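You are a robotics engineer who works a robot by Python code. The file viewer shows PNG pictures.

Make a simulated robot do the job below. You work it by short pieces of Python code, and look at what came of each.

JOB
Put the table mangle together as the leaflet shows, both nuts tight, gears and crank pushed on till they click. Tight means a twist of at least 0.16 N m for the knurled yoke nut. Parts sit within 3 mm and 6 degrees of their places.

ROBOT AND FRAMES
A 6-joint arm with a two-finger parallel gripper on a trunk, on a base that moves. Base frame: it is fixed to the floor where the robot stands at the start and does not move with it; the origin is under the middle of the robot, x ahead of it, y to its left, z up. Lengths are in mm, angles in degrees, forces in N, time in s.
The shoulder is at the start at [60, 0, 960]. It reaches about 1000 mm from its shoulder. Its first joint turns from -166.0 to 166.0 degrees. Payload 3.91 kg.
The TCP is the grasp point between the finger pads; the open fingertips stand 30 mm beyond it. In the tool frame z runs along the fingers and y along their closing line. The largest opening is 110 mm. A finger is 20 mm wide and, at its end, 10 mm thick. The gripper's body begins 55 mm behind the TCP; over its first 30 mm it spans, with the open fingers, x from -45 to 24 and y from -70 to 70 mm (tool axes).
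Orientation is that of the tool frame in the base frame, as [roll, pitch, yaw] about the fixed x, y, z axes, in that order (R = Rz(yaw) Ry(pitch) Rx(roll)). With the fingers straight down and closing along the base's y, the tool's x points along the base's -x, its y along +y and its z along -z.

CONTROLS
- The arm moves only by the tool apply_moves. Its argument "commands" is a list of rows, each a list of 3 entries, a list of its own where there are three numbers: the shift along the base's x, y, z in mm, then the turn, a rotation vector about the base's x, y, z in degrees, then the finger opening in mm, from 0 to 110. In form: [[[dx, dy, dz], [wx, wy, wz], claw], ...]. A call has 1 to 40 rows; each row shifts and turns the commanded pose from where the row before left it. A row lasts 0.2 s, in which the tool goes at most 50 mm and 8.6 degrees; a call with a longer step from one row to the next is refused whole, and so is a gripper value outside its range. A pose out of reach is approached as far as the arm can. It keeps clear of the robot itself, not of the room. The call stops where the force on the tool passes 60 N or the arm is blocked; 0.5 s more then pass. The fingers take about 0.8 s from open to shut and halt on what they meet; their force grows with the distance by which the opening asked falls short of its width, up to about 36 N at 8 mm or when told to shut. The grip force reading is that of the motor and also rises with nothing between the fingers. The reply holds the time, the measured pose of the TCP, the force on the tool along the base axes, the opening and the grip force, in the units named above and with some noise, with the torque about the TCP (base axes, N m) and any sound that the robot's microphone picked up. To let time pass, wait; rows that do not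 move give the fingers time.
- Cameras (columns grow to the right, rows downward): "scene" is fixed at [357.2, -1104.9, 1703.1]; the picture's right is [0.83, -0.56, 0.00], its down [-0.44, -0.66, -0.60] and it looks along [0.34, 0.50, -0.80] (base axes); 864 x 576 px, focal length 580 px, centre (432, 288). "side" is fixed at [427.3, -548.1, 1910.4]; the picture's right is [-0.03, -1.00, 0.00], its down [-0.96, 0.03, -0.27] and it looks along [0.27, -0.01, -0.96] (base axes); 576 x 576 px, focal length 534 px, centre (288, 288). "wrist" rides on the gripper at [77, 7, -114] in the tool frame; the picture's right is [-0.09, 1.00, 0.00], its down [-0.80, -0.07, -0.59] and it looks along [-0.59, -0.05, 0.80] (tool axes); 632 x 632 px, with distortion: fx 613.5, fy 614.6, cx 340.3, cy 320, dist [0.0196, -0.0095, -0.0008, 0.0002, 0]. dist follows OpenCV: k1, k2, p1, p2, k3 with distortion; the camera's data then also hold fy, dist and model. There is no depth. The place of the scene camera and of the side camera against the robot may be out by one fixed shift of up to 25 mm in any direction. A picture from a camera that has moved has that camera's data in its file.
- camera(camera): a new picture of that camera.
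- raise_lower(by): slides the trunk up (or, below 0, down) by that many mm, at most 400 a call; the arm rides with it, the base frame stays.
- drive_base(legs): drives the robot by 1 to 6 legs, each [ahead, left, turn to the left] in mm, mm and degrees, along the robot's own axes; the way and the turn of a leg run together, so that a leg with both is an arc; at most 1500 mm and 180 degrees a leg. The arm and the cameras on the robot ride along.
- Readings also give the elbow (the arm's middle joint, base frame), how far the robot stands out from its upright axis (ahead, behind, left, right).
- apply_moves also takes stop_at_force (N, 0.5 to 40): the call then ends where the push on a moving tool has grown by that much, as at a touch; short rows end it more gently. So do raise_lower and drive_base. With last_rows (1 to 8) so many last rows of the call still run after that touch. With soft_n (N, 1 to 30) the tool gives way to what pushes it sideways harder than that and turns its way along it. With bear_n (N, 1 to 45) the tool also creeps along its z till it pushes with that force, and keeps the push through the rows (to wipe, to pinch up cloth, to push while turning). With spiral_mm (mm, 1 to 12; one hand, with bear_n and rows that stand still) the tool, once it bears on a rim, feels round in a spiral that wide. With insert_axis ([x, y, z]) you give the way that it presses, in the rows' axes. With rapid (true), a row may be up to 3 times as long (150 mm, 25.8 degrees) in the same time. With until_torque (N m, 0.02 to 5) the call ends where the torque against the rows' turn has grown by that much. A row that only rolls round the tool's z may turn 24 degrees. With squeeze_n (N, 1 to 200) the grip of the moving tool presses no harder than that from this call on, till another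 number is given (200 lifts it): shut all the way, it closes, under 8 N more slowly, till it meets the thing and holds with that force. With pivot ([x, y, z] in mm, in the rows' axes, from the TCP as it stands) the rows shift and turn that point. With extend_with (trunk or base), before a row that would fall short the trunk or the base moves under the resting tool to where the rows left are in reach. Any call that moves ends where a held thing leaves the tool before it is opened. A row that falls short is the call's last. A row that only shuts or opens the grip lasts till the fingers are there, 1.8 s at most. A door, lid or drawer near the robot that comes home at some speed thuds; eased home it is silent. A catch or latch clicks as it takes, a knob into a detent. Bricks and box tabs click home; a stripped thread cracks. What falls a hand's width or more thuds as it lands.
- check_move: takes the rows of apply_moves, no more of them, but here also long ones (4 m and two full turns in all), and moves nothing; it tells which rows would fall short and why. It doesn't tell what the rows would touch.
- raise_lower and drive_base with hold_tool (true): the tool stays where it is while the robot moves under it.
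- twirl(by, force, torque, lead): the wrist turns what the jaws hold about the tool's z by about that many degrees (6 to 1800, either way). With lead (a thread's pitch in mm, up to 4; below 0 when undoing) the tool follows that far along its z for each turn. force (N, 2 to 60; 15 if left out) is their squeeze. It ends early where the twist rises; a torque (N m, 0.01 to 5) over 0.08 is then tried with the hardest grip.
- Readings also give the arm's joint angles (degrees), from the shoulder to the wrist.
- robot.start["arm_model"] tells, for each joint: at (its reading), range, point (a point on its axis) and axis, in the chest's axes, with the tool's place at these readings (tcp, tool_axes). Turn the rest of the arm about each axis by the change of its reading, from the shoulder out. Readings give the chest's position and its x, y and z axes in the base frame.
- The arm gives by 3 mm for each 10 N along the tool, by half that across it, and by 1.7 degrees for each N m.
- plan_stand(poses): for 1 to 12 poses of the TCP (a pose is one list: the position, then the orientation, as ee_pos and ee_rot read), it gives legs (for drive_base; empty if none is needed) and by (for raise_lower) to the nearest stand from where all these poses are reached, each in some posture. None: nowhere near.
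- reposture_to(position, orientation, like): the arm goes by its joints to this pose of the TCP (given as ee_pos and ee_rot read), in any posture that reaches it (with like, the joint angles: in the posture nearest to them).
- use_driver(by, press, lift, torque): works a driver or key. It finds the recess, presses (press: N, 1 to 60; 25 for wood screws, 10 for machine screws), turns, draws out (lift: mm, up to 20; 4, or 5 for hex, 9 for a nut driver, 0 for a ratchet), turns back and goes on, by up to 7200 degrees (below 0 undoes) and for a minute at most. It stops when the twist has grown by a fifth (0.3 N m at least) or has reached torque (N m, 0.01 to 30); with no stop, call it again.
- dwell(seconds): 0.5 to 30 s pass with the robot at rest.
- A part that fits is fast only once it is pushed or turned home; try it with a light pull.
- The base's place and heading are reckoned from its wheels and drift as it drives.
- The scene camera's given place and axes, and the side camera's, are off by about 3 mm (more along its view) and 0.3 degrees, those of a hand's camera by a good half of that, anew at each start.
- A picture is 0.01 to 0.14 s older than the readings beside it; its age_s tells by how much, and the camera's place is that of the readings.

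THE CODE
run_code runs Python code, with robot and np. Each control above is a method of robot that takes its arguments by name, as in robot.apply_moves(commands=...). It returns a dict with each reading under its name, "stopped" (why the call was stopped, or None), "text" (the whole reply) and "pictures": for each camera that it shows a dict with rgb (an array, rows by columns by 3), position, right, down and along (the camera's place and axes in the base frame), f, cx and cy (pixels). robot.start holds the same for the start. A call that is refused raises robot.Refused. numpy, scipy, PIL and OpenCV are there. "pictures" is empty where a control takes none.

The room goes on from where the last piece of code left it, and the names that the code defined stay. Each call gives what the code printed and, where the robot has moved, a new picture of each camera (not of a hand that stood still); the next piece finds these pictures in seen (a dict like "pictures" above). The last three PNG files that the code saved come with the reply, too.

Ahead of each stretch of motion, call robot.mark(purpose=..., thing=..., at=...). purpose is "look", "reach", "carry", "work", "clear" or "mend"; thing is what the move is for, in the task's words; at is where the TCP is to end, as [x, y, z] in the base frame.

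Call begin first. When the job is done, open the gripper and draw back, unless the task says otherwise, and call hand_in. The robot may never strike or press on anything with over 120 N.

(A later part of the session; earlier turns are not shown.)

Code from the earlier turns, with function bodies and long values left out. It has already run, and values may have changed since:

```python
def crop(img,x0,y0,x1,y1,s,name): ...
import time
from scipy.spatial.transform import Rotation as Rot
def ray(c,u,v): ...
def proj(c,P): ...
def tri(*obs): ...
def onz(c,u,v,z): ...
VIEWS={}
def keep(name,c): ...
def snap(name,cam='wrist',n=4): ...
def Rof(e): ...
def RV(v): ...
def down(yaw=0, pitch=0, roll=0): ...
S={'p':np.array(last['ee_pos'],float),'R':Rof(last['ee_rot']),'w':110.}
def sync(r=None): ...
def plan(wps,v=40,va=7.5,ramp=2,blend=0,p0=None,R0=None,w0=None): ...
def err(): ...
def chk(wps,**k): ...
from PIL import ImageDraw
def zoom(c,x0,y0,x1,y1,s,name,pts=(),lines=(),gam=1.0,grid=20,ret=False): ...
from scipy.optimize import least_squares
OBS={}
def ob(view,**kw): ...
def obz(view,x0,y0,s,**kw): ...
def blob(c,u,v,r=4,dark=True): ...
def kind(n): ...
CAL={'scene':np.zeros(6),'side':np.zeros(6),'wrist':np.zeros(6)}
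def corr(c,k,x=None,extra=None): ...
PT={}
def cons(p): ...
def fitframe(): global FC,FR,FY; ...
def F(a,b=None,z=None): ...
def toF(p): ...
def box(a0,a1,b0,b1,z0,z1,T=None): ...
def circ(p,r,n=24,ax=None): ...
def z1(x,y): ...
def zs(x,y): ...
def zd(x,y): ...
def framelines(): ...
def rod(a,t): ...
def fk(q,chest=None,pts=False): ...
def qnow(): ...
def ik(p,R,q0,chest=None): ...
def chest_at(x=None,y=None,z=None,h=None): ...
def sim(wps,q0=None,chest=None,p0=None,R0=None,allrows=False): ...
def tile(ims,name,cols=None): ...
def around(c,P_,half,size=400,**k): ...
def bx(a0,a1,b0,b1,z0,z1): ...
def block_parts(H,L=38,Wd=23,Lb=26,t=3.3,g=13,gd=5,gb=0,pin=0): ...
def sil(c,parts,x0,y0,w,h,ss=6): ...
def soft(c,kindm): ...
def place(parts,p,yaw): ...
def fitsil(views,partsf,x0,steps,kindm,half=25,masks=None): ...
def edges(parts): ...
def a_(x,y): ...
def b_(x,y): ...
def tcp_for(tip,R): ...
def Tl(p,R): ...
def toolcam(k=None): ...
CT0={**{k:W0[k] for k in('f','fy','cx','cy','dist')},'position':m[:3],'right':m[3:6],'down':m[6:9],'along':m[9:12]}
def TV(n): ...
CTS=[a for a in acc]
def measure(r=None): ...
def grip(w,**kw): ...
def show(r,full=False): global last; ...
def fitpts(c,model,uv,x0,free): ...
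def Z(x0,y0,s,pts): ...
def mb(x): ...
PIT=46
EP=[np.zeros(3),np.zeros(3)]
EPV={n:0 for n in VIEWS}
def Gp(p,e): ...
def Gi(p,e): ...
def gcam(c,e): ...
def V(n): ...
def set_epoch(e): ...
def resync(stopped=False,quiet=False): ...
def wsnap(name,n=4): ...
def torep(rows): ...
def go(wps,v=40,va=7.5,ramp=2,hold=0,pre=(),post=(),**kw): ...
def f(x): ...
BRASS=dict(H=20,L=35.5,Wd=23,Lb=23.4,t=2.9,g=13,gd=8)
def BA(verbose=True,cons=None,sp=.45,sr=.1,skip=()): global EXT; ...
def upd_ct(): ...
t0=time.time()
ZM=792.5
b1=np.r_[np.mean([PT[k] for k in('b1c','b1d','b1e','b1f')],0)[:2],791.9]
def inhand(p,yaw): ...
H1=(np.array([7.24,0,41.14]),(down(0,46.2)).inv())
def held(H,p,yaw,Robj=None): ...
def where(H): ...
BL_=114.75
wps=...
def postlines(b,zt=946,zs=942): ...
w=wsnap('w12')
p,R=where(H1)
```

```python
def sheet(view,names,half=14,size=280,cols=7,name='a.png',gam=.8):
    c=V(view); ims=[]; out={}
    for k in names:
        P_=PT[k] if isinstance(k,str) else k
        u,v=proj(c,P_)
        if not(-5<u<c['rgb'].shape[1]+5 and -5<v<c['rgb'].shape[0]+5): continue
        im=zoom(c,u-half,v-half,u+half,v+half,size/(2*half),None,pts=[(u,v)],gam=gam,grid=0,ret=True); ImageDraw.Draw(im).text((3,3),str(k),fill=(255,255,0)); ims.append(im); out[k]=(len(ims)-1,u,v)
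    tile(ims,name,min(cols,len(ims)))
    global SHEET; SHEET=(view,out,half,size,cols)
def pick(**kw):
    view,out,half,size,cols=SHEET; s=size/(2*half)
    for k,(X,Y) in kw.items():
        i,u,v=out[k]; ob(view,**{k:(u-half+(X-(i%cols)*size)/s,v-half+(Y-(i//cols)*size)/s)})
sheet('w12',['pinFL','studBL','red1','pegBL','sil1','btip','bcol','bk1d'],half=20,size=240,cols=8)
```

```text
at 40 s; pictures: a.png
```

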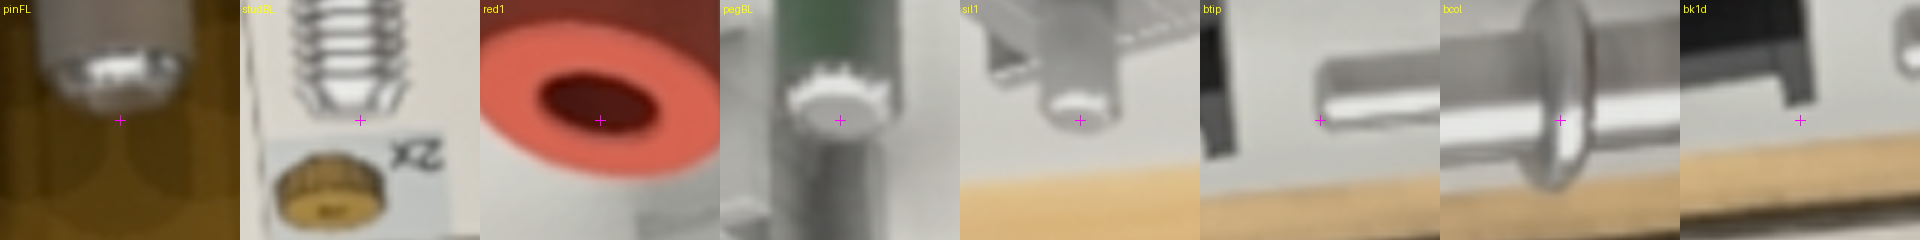

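```python
pick(pinFL=(118,97),studBL=(351,113),red1=(599,104),pegBL=(841,117),sil1=(1079,116),btip=(1320,95),bcol=(1558,92),bk1d=(1799,106))
BA(cons=cons,verbose=['b1a','b1f','bdA_L','gear1','trA','bk1a','red1','btip','bcol']);fitframe()
def refined(n):
    "tool pose of view n after the fit"
    c=gcam(corr(VIEWS[n],'wrist',extra=EXT[n]),EP[EPV[n]]); t=corr(CT0,'wrist')
    R=Rot.from_matrix(np.array([c['right'],c['down'],c['along']]).T)*Rot.from_matrix(np.array([t['right'],t['down'],t['along']]).T).inv()
    return c['position']-R.apply(t['position']),R
p,R=refined('w10'); b1=np.r_[np.mean([PT[k] for k in('b1c','b1d','b1e','b1f')],0)[:2],(PT['b1a'][2]+PT['b1b'][2])/2]
print(R.inv().apply(b1-p)); h=R.inv().apply(b1-p)
p,R=refined('w12'); print(toF(p+R.apply(h)),toF(S['tp']+S['tR'].apply(h)),toF(S['p']+S['R'].apply(h)))
```

```text
scene [-4.74 -7.29 -0.7  -0.17  0.   -0.1 ] side [-3.5  -7.31  1.57 -0.07  0.15 -0.27] wrist [-0.21  0.18  1.05  0.07 -0.14 -0.05] EP [[0.94, -1.44, -0.05]] 
cost 27.7 {} {}
b1a [ 560.1 -464.6  792. ]; b1f [ 588.7 -432.4  811.8]; bdA_L [ 595.  -551.9  802.7]; gear1 [ 878.9 -642.5  805.8]; trA [ 753.2 -324.6  804.4]; bk1a [ 849.6 -435.3  794.3]; red1 [ 843.4 -551.7  820.6]; btip [ 911.4 -396.   815.5]; bcol [ 908.8 -339.2  816. ]; 
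frame [ 723.16 -559.89    0.  ] 1.94
pinFL [-21.  114.7 968.7]; studBL [ 21.  114.7 982.5]; pinFR [ -21.  -114.6  968.7]; studBR [  21.  -114.7  982.4]; pegFL [-53.9  59.9 875.8]; pegBL [ 53.8  59.7 875.9]; pegFR [-54.  -59.7 875.8]; pegBR [ 53.5 -59.8 875.6]; 
[ 7.11601028 -0.07543654 41.06407071]
[  0.90275031 114.9060021  954.79407003] [  0.83045824 114.90696942 954.46841834] [  0.22514529 114.84843574 954.2910696 ]
at 40 s; pictures: none, as the robot has not moved
```

```python
H1=(np.array([7.12,0,41.06]),H1[1])
go([(*held(H1,F(-0.3,114.6,945),FY),0,5),(*held(H1,F(-0.3,114.6,935),FY),0,5),(*held(H1,F(-0.2,114.65,842),FY),0,10),(*held(H1,F(-0.2,114.65,830),FY),0,3)],ramp=1,stop_at_force=8)
print(toF(where(H1)[0]))
```

```text
t 41.2 pos [693.4, -446.4, 974.1] rot [-180.0, 46.3, -178.0] F [1.4, 0.4, -1.0] M [-0.01, 0.01, -0.01] w 22.6 g 35.6 | stopped: stopped in row 5: the force on the tool changed by as much as was asked; the commanded pose now lies on the row's line, as far along as the tool got
    stopped in row 5: the force on the tool changed by as much as was asked; the commanded pose now lies on the row's line, as far along as the tool got
    dev [  0.7  -1.4 110.4] [-0.   -0.07 -0.05] est [ 695.  -447.5  974. ] F [-24.3 113.3 974. ] q [-43.1   5.5  92.9 -38.5  50.6  58.5] chest z 745.4
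[  0.4584443  113.24354055 940.44091082]
at 41 s; pictures: scene, wrist, side
```

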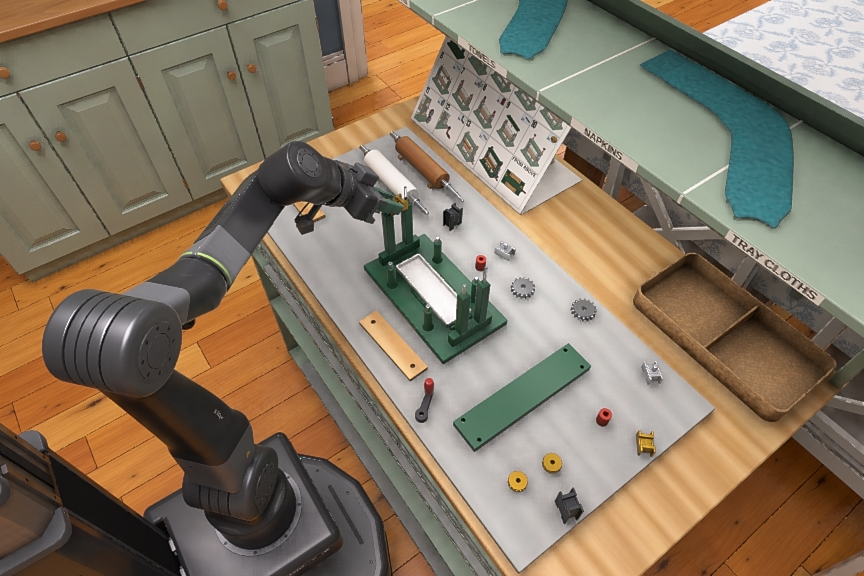

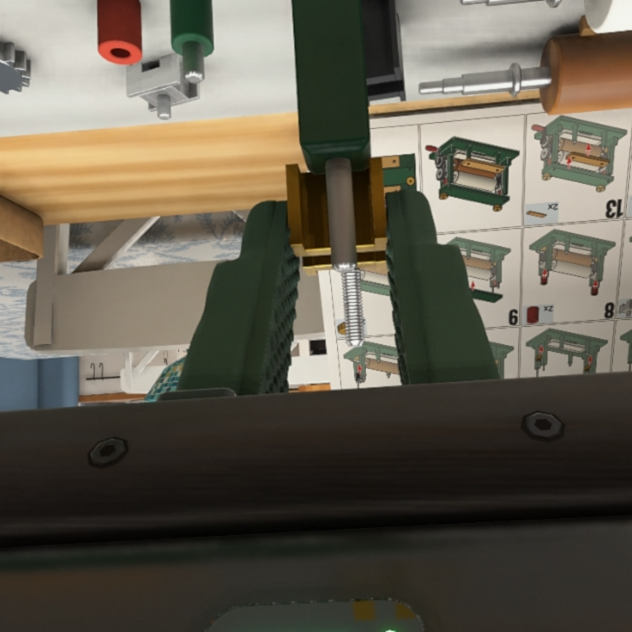

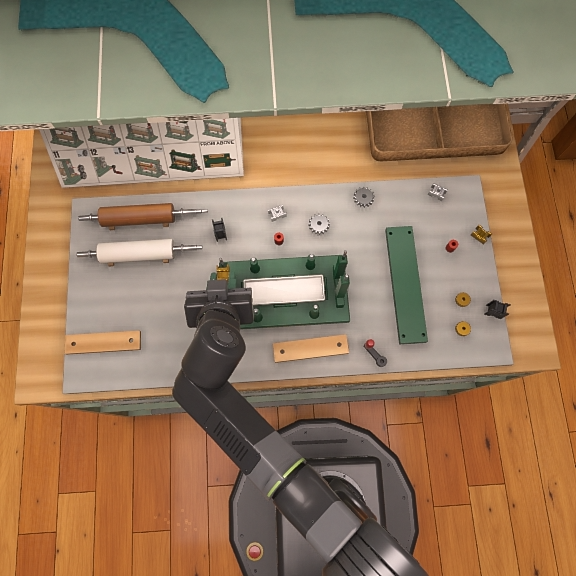

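```python
def postlines(b,zt=942.5,zs=940.5,h=7.9):
    L=[]
    for t in(-1,1): L+=box(t*21-h,t*21+h,b-h,b+h,835,zs)+[F(np.array([(t*21,b,zt),(t*21,b,968.7 if t<0 else 982.5)]))]
    return L
w=wsnap('w13'); p,R=where(H1)
tile([zoom(w,270,100,410,360,5,None,ret=True,gam=.6),zoom(w,270,100,410,360,5,None,ret=True,lines=postlines(BL_)+edges([R.apply(q)+p for q in block_parts(**BRASS)]),gam=.6)],'a.png')
```

```text
at 41 s; pictures: a.png
```

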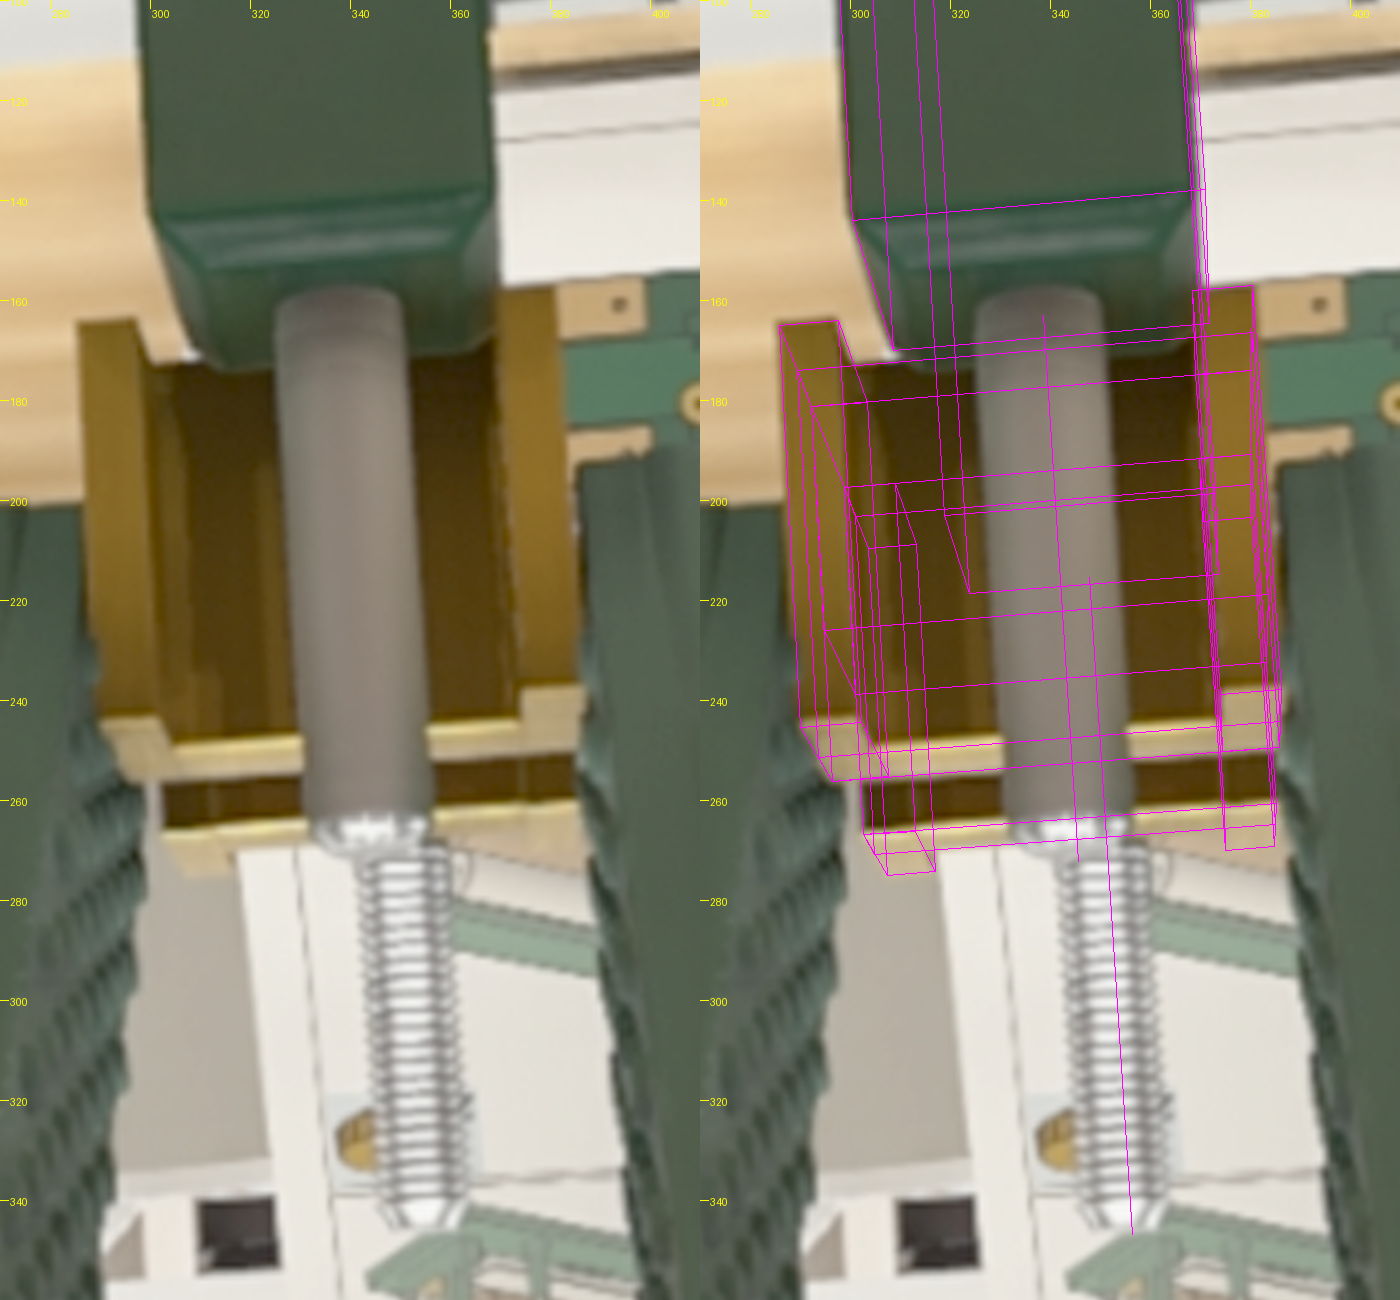

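```python
go([(*held(H1,F(0,114.5,940),FY),0,5),(*held(H1,F(0,114.5,932),FY),0,4),(*held(H1,F(0,114.5,842),FY),0,10),(*held(H1,F(0,114.5,830),FY),0,3)],ramp=1,stop_at_force=10)
print(toF(where(H1)[0]))
```

```text
t 42.3 pos [694.3, -445.6, 972.6] rot [-179.8, 46.8, -177.7] F [3.0, -0.6, -0.3] M [-0.01, -0.07, 0.01] w 22.6 g 36.2 | stopped: stopped in row 3: the force on the tool changed by as much as was asked; the commanded pose now lies on the row's line, as far along as the tool got
    stopped in row 3: the force on the tool changed by as much as was asked; the commanded pose now lies on the row's line, as far along as the tool got
    dev [  0.9  -0.4 109.8] [-0.16 -0.62  0.13] est [ 695.5 -446.7  973.3] F [-23.8 114.  973.3] q [-43.4   5.5  93.4 -39.4  50.1  59.2] chest z 745.4
[  1.21866827 113.98146745 940.05377534]
at 42 s; pictures: scene, wrist, side
```

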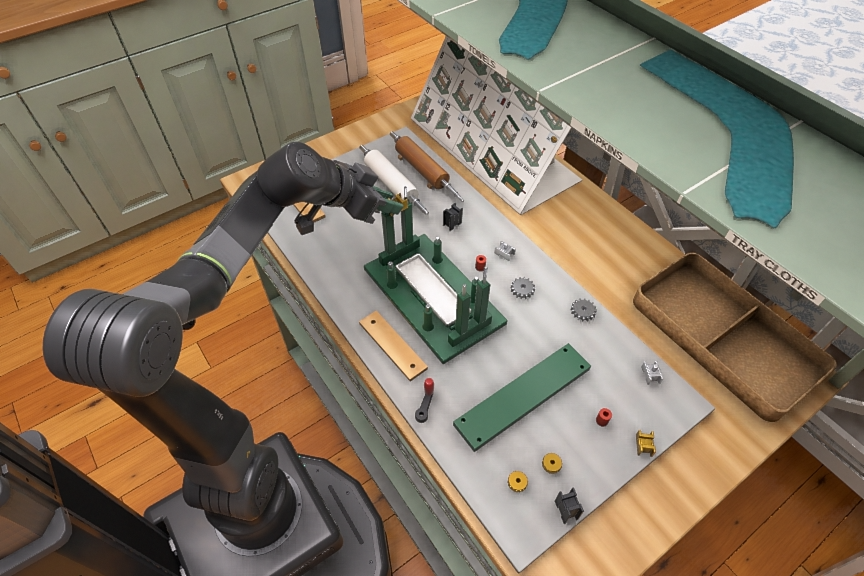

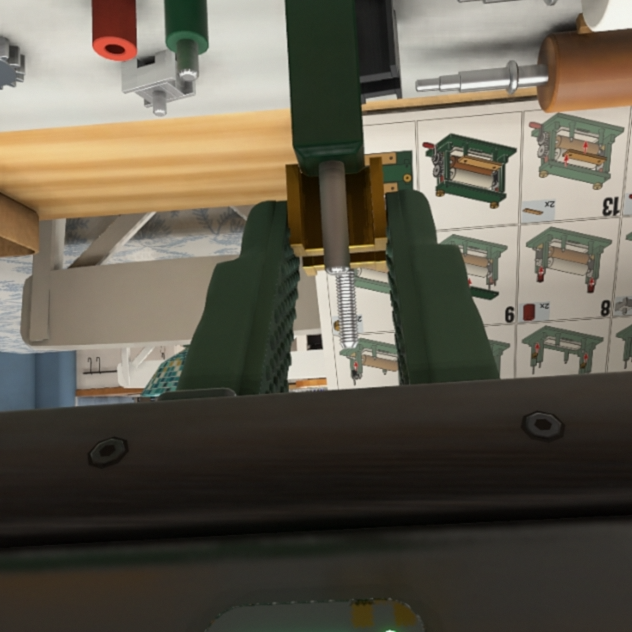

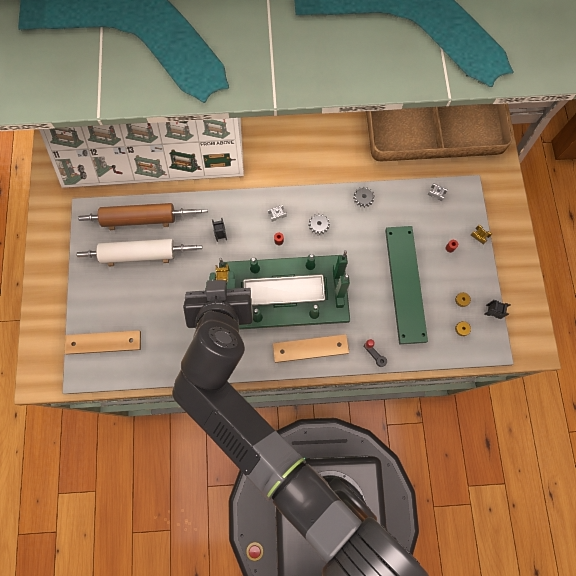

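```python
w=wsnap('w14'); p,R=where(H1); sd2=corr(snap('side_t','side',6),'side'); sc2=corr(snap('scene_t','scene',6),'scene')
L=postlines(BL_)+edges([R.apply(q)+p for q in block_parts(**BRASS)])
tile([zoom(w,270,120,410,260,4,None,ret=True,gam=.6),around(sd2,p+[0,0,10],20,560,gam=.7),around(sc2,p+[0,0,10],20,560,gam=.7),zoom(w,270,120,410,260,4,None,ret=True,lines=L,gam=.6),around(sd2,p+[0,0,10],20,560,gam=.7,lines=L),around(sc2,p+[0,0,10],20,560,gam=.7,lines=L)],'a.png',3)
```

```text
at 42 s; pictures: a.png
```

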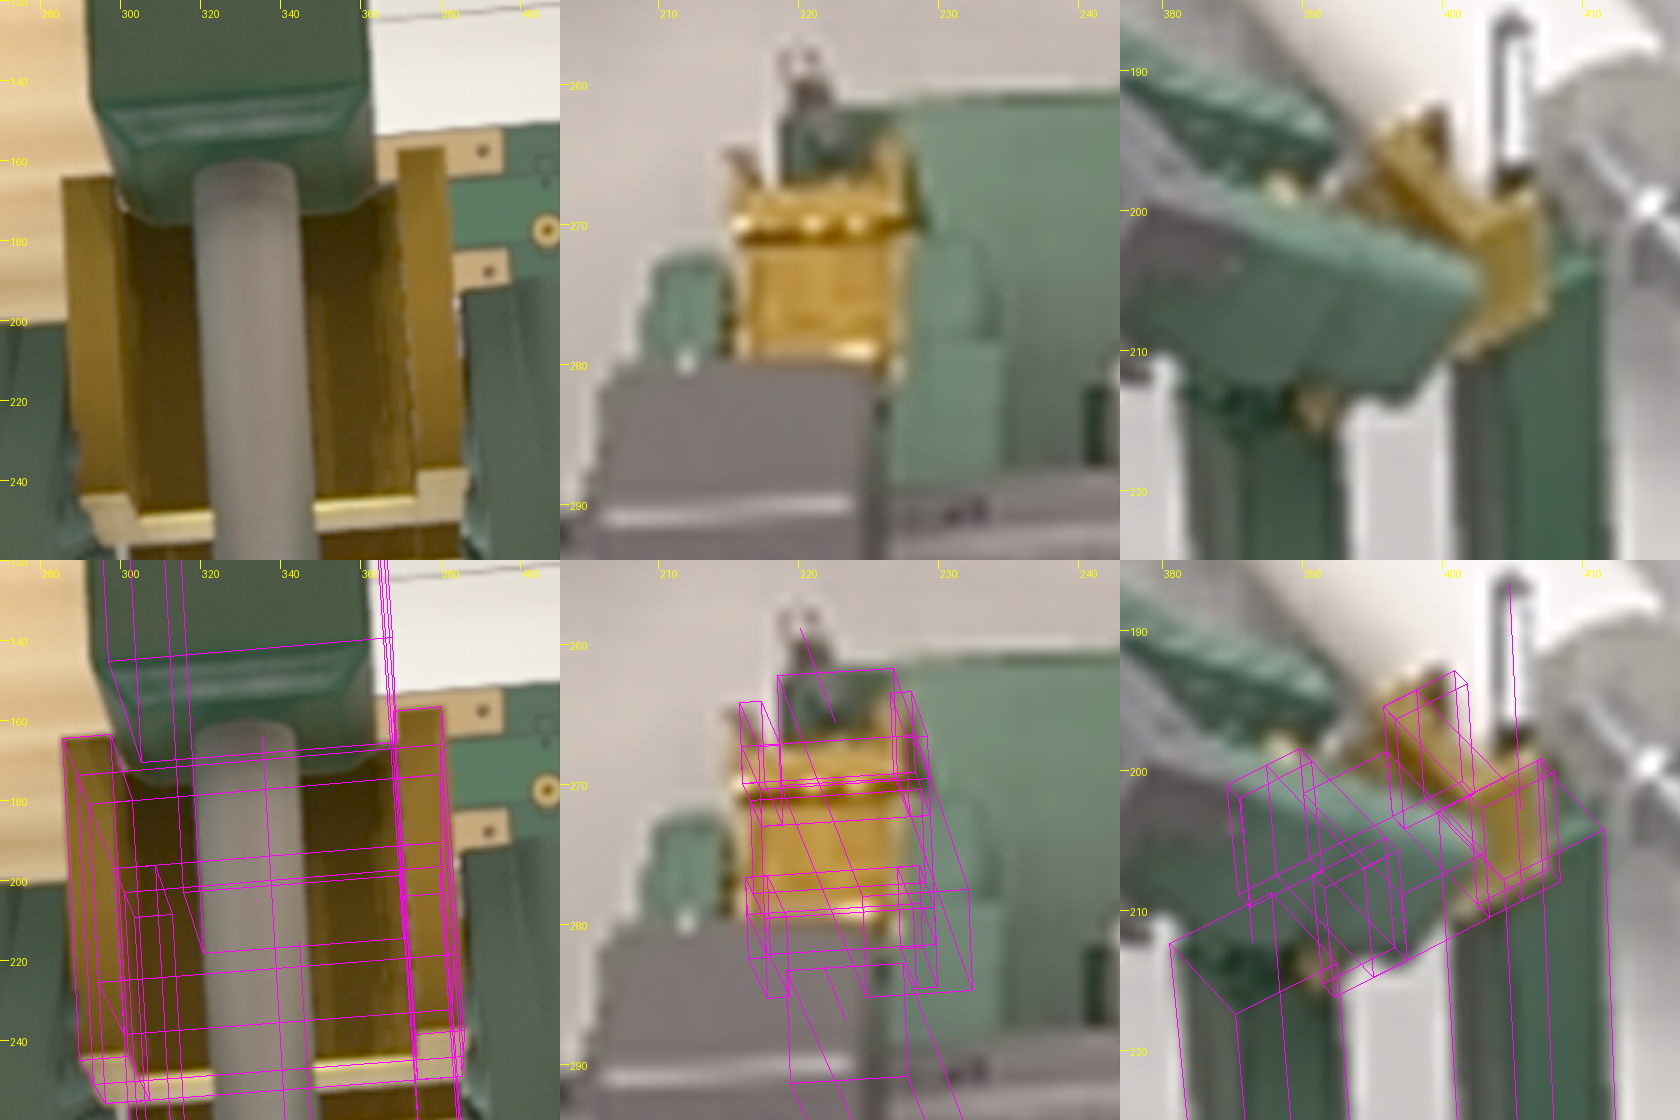

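```python
p,R=where(H1); a,b,z=toF(p)
go([(*held(H1,F(a+0.1,b-0.5,z-0.5),FY),0,5),(*held(H1,F(a+0.1,b-0.5,z-10),FY),0,3.5)],ramp=1,stop_at_force=18)
print(toF(where(H1)[0]))
```

```text
t 43.2 pos [695.6, -444.0, 966.3] rot [179.8, 45.7, -178.1] F [7.0, 0.4, 0.3] M [0.01, -0.24, -0.1] w 22.6 g 36.0 | stopped: None
    dev [0.3 2.3 3.2] [0.15 0.45 0.08] est [ 696.1 -446.   965.4] F [-23.2 114.7 965.4] q [-43.1   5.8  93.6 -38.4  49.9  58.9] chest z 745.0
[  1.35729927 114.83014068 931.68617316]
at 43 s; pictures: scene, wrist, side
```

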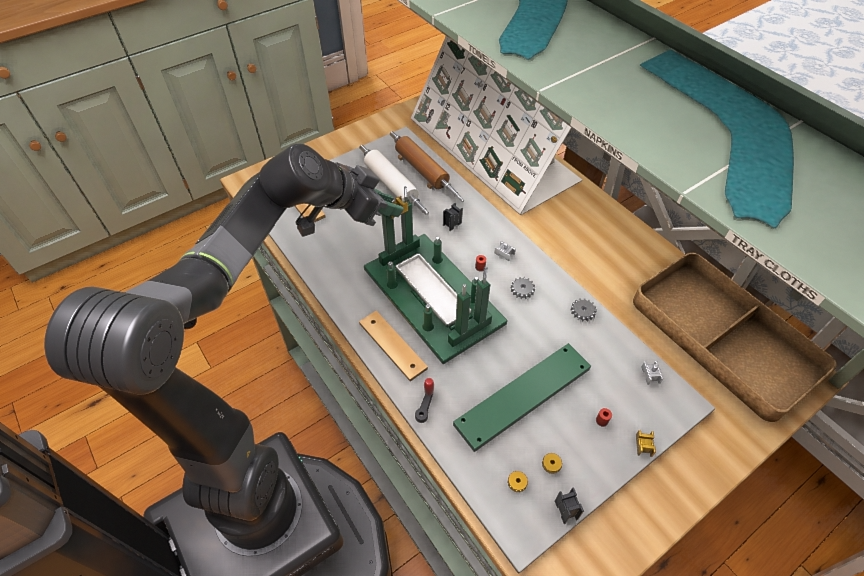

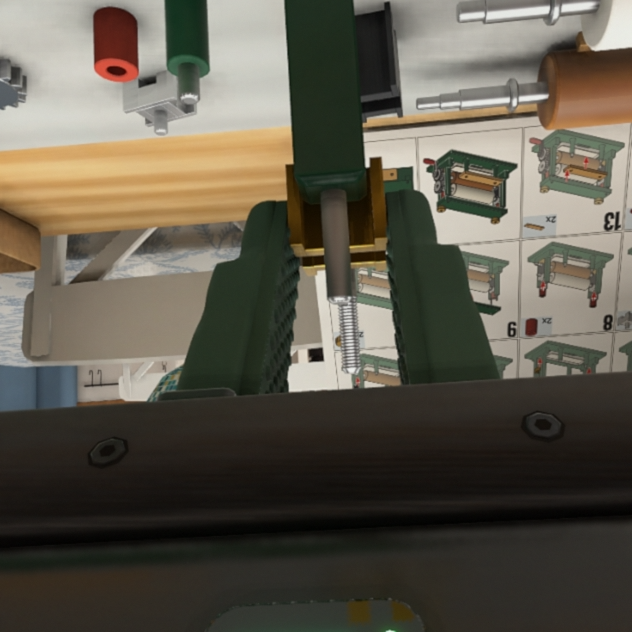

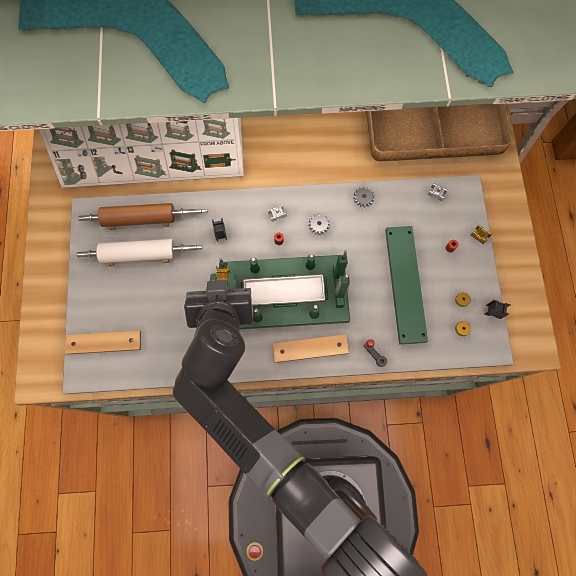

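```python
p0=S['p'].copy()
go([(p0+FR.apply([1.6,0,-3]),None,0,5),(p0+FR.apply([1.6,0,-45]),None,0,5)],ramp=1,stop_at_force=15)
print(toF(where(H1)[0]))
```

```text
t 45.6 pos [696.2, -445.4, 918.1] rot [179.8, 45.4, -178.0] F [0.6, 0.0, -1.4] M [0.03, -0.01, -0.01] w 22.6 g 36.4 | stopped: None
    dev [-1.3 -0.7 -1.9] [0.03 0.64 0.14] est [ 697.  -446.4  919.2] F [-22.3 114.3 919.2] q [-42.2   7.7 100.  -42.4  43.2  64.9] chest z 745.0
[  2.02017964 114.39854955 885.31592169]
at 46 s; pictures: scene, wrist, side
```

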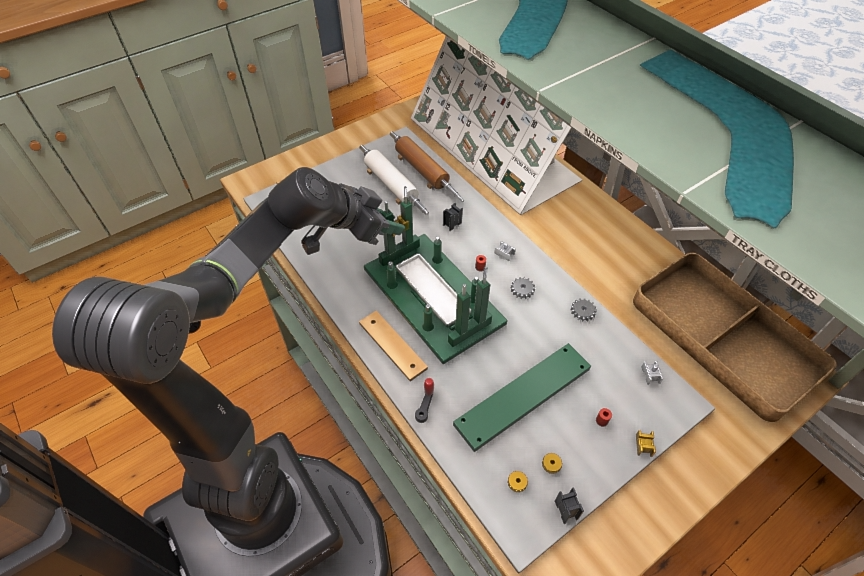

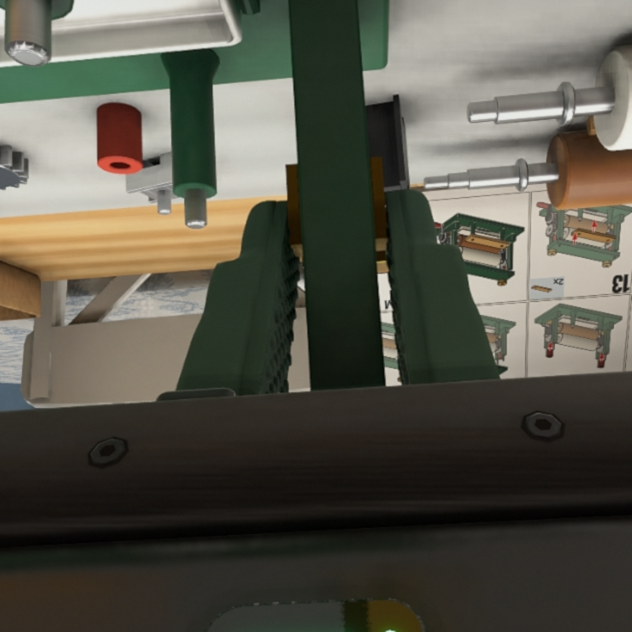

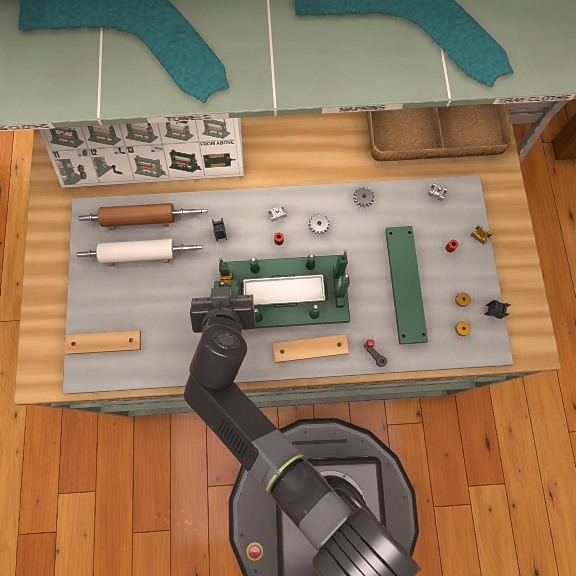

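```python
wsnap('w15')
p0=S['p'].copy()
go([(p0+[0,0,-44],None,0,5),(p0+[0,0,-56],None,0,2.5)],ramp=1,stop_at_force=8)
print(toF(where(H1)[0]))
w=wsnap('w16'); p,R=where(H1)
zoom(w,230,60,450,300,4,'a.png',gam=.55)
```

```text
t 49.0 pos [696.0, -444.5, 868.9] rot [179.7, 45.7, -178.2] F [0.7, -1.2, 1.3] M [-0.1, -0.04, -0.08] w 22.6 g 35.4 | stopped: stopped in row 14: the force on the tool changed by as much as was asked; the commanded pose now lies on the row's line, as far along as the tool got
    stopped in row 14: the force on the tool changed by as much as was asked; the commanded pose now lies on the row's line, as far along as the tool got
    dev [-0.7  0.2  5.5] [ 0.13  0.09 -0.08] est [ 696.6 -446.1  869.1] F [-22.7 114.6 869.1] q [-41.3  10.5 106.7 -51.   35.9  75.4] chest z 745.2
[  1.69247089 114.73265112 835.27658533]
at 49 s; pictures: scene, wrist, side, a.png
```

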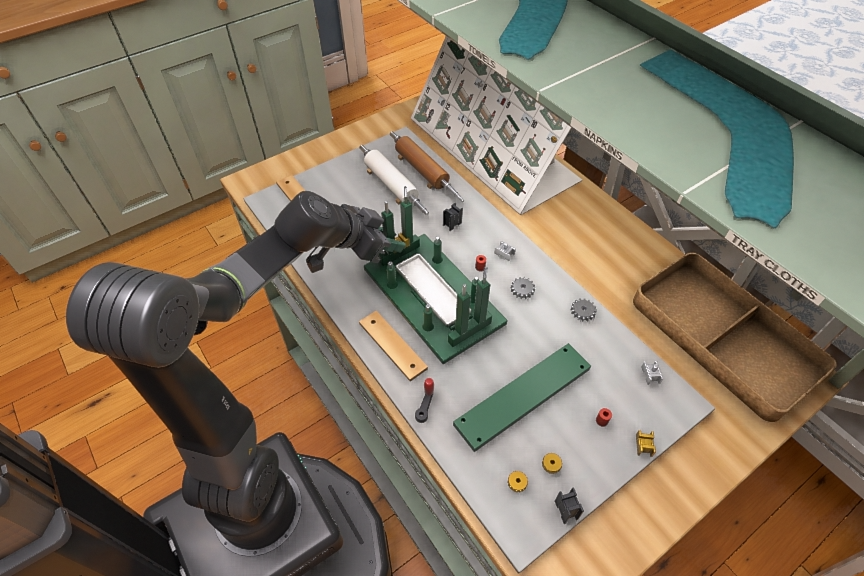

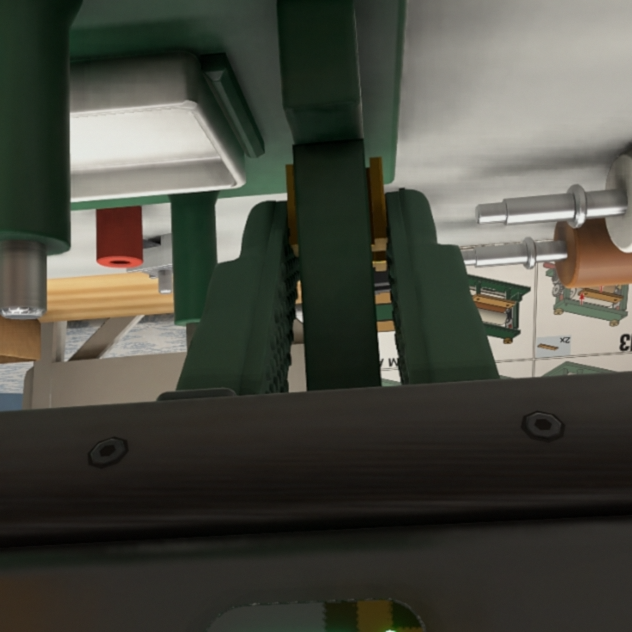

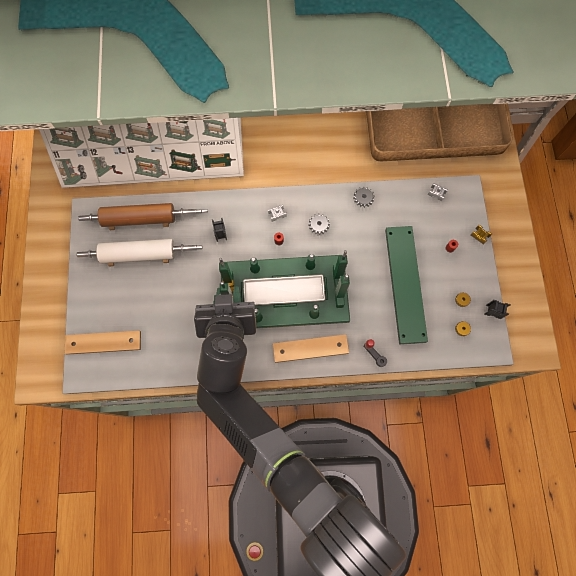

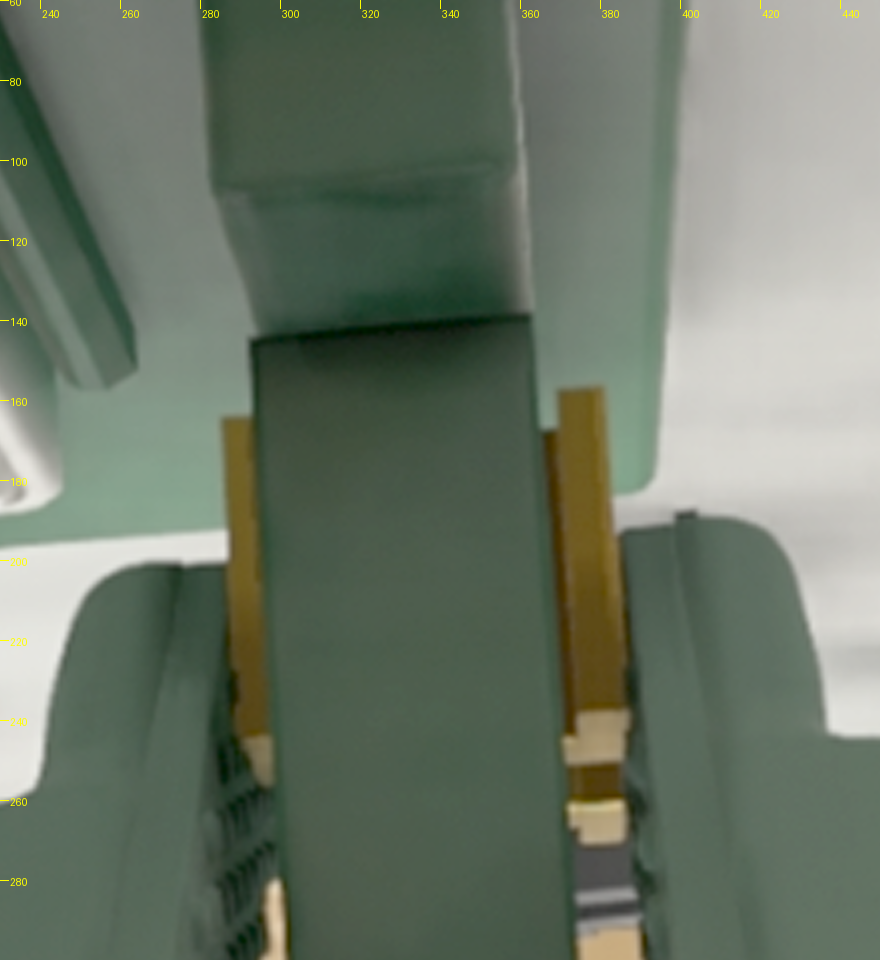

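```python
sd,sc=V('side_a'),V('scene_a')
mk=soft(sd,'brass'); 
x2,cst=fitsil([sc],lambda x:place(block_parts(**BRASS),[x[0],x[1],ZM],x[2]),[843,-998,50],[2,2,3],'brass');print(x2,cst)
b2=np.r_[x2[:2],ZM]; y2=x2[2]
robot.mark(purpose='clear',thing='brass bearing',at=(S['p']+[-55,0,55]).round().tolist())
grip(33)
p0=S['p'].copy()
pv=b2+RV([0,0,y2]).apply([-4,0,97])
robot.mark(purpose='reach',thing='second brass bearing',at=tcp_for(b2+[0,0,11],down(y2,PIT)).round().tolist())
wps=[(p0+FR.apply([-20,0,20]),None,33,20),(p0+FR.apply([-62,-2,66]),None,33),([622,-690,950],down(15,34),40),([660,-810,945],down(25,28),45),(pv,down(y2,14),50)]
sim(wps);chk(wps)
go(wps,hold=1)
w=wsnap('w17')
zoom(w,240,0,460,200,5,'a.png',lines=edges(place(block_parts(**BRASS),b2,y2)),gam=.8)
```

```text
[ 843.88671973 -999.95183268   48.72598213] 57.14867401123047
t 49.8 pos [695.8, -445.0, 868.6] rot [179.3, 45.3, -178.5] F [0.5, -0.4, -0.1] M [0.01, 0.01, 0.01] w 32.4 g 0.1 | stopped: None
    mean force: [-0.03, -0.32, 0.55]
    dev [-0.1 -0.4  0.3] [ 0.28  0.39 -0.01] est [ 696.5 -446.4  869.2] F [-22.8 114.4 869.2] q [-41.2  10.5 106.5 -50.   35.9  74.6] chest z 745.2
[ 677. -447.  889.] q [-43.   7. 106. -48.  40.  73.] min|J5| 36.0 maxstep 2.0    wrist [ 530. -453. 1033.] elbow [ 262. -649. 1178.]
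[ 635. -450.  935.] q [-49.   0. 105. -43.  50.  69.] min|J5| 40.0 maxstep 3.0    wrist [ 489. -456. 1079.] elbow [ 227. -690. 1176.]
[ 622. -690.  950.] q [  1.  -8.  95.  10.  60. -18.] min|J5| 48.0 maxstep 8.0    wrist [ 511. -720. 1120.] elbow [ 150. -651. 1164.]
[ 660. -810.  945.] q [ 23.   7.  80.  21.  75. -50.] min|J5| 60.0 maxstep 6.0    wrist [ 573. -851. 1126.] elbow [ 261. -653. 1178.]
[  841. -1003.   890.] q [ 30.  51.  23.  14. 103. -75.] min|J5| 75.0 maxstep 7.0    wrist [  809. -1040.  1088.] elbow [ 524. -804. 1053.]
20 would fall short: row 8, 9, 10, 11, 12, 13, 14, 15, 16, 17, 18, 19, 20 (row 8: the arm would meet the robot's body; short by 21.0 mm and 2.0 degrees; another posture of the arm reaches the last pose; with extend_with the robot looks for a place from which the rows are in reach)
t 52.8 pos [626.0, -608.2, 943.5] rot [-179.5, 37.6, -168.9] F [-0.5, -0.6, 0.5] M [-0.02, -0.01, -0.02] w 38.7 g 0.0 | stopped: None
    out of reach, approached as far as the arm can: row 8 (row 8: the arm would meet the robot's body; short by 17.0 mm and 1.0 degrees)
    dev [-214.4  393.1   53.1] [ 11.6  -21.08 -37.35] est [ 723.4 -786.8  918.7] F [  -7.5 -226.8  918.7] q [-20.1  -9.8 102.1  -8.1  50.8  12.7] chest z 745.3
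at 53 s; pictures: scene, wrist, side, a.png
```

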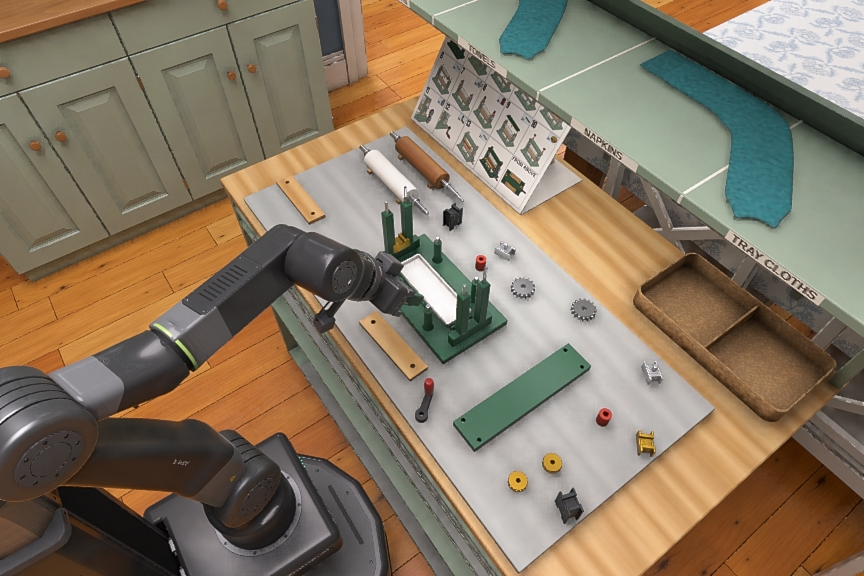

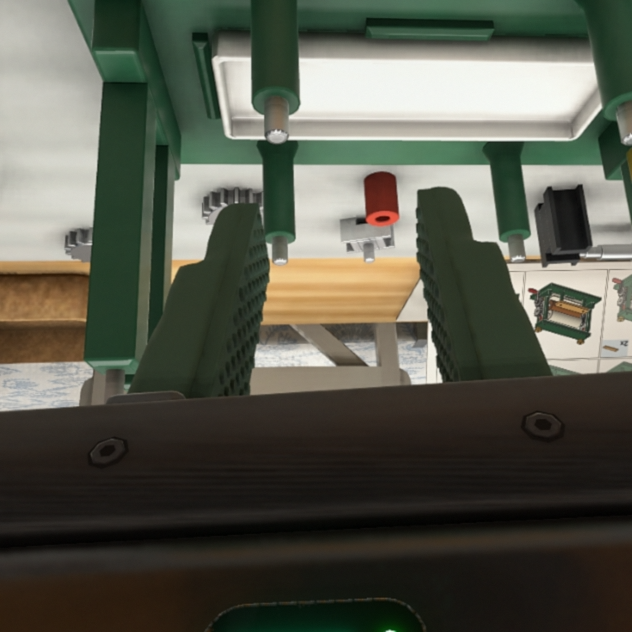

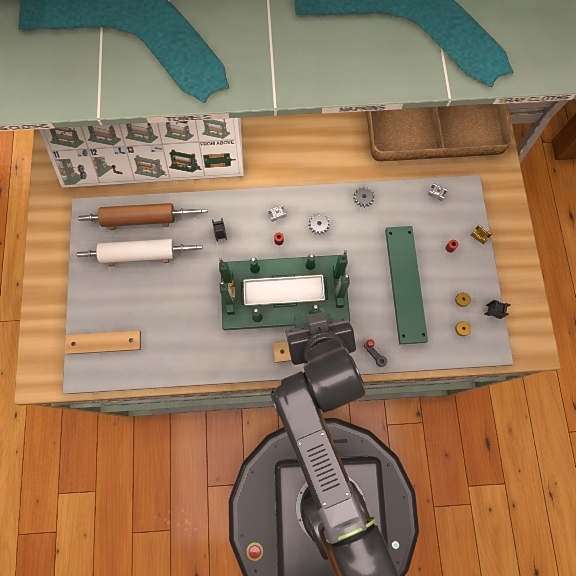

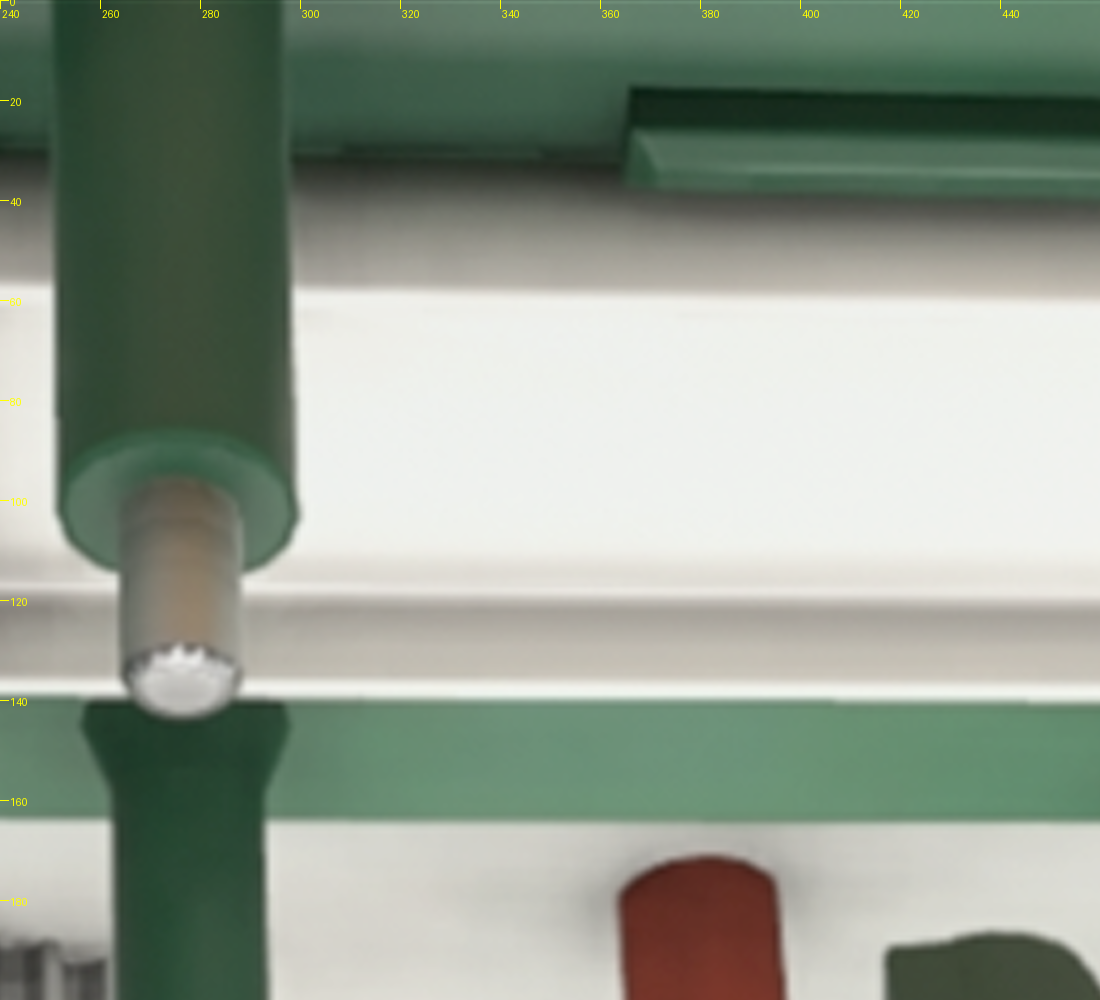

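```python
resync(True); w=wsnap('w17')
def go(wps,v=40,va=7.5,ramp=2,hold=0,pre=(),post=(),check=True,**kw):
    rows,end=plan(wps,v,va,ramp)
    rows=list(pre)+rows+[[[0,0,0],[0,0,0],rows[-1][2]]]*hold+list(post)
    assert len(rows)<=40,len(rows)
    if check:
        t=robot.check_move(commands=torep(rows))['text']
        if 'every row is in reach' not in t: raise RuntimeError(t)
    r=show(robot.apply_moves(commands=torep(rows),**kw))
    S['w']=rows[-1][2]; S['p'],S['R']=end[0],end[1]
    big=np.linalg.norm(Gp(r['ee_pos'],EP[-1])-S['p'])>5
    resync(bool(r['stopped']) or big or any(k in kw for k in('soft_n','bear_n')))
    return r
S['w']=39
wps=[([638,-650,948],down(13,22),40),([645,-730,948],down(18,16),42),([680,-820,940],down(28,14),45),(pv,down(y2,14),50)]
sim(wps)
go(wps,hold=1)
w=wsnap('w18')
zoom(w,240,0,460,200,5,'a.png',lines=edges(place(block_parts(**BRASS),b2,y2)),gam=.8)
```

```text
dev [-142.9  262.1   35.4] [  7.73 -14.05 -24.9 ] est [ 626.9 -609.9  942.6] F [-97.9 -46.7 942.6] q [-20.1  -9.8 102.1  -8.1  50.8  12.7] chest z 745.3
[ 638. -650.  948.] q [-9. -2. 89.  1. 71. -4.] min|J5| 51.0 maxstep 6.0    wrist [ 563. -667. 1138.] elbow [ 195. -664. 1174.]
[ 645. -730.  948.] q [  6.   4.  83.   6.  79. -23.] min|J5| 71.0 maxstep 4.0    wrist [ 591. -747. 1145.] elbow [ 235. -651. 1178.]
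[ 680. -820.  940.] q [ 19.  14.  72.  10.  84. -46.] min|J5| 79.0 maxstep 5.0    wrist [ 636. -843. 1139.] elbow [ 310. -670. 1175.]
[  841. -1003.   889.] q [ 30.  51.  23.  14. 103. -75.] min|J5| 84.0 maxstep 6.0    wrist [  809. -1040.  1088.] elbow [ 524. -805. 1053.]
t 56.8 pos [840.3, -1005.2, 890.9] rot [179.5, 14.1, -131.3] F [0.7, -1.0, 0.8] M [0.02, -0.02, -0.02] w 52.9 g 0.0 | stopped: None
    dev [ 0.2 -3.1  1.4] [ 0.4   0.26 -0.  ] est [  841.4 -1004.7   890.2] F [ 103.  -448.5  890.2] q [ 30.5  51.2  22.5  14.3 103.3 -74.9] chest z 744.5
at 57 s; pictures: scene, wrist, side, a.png
```

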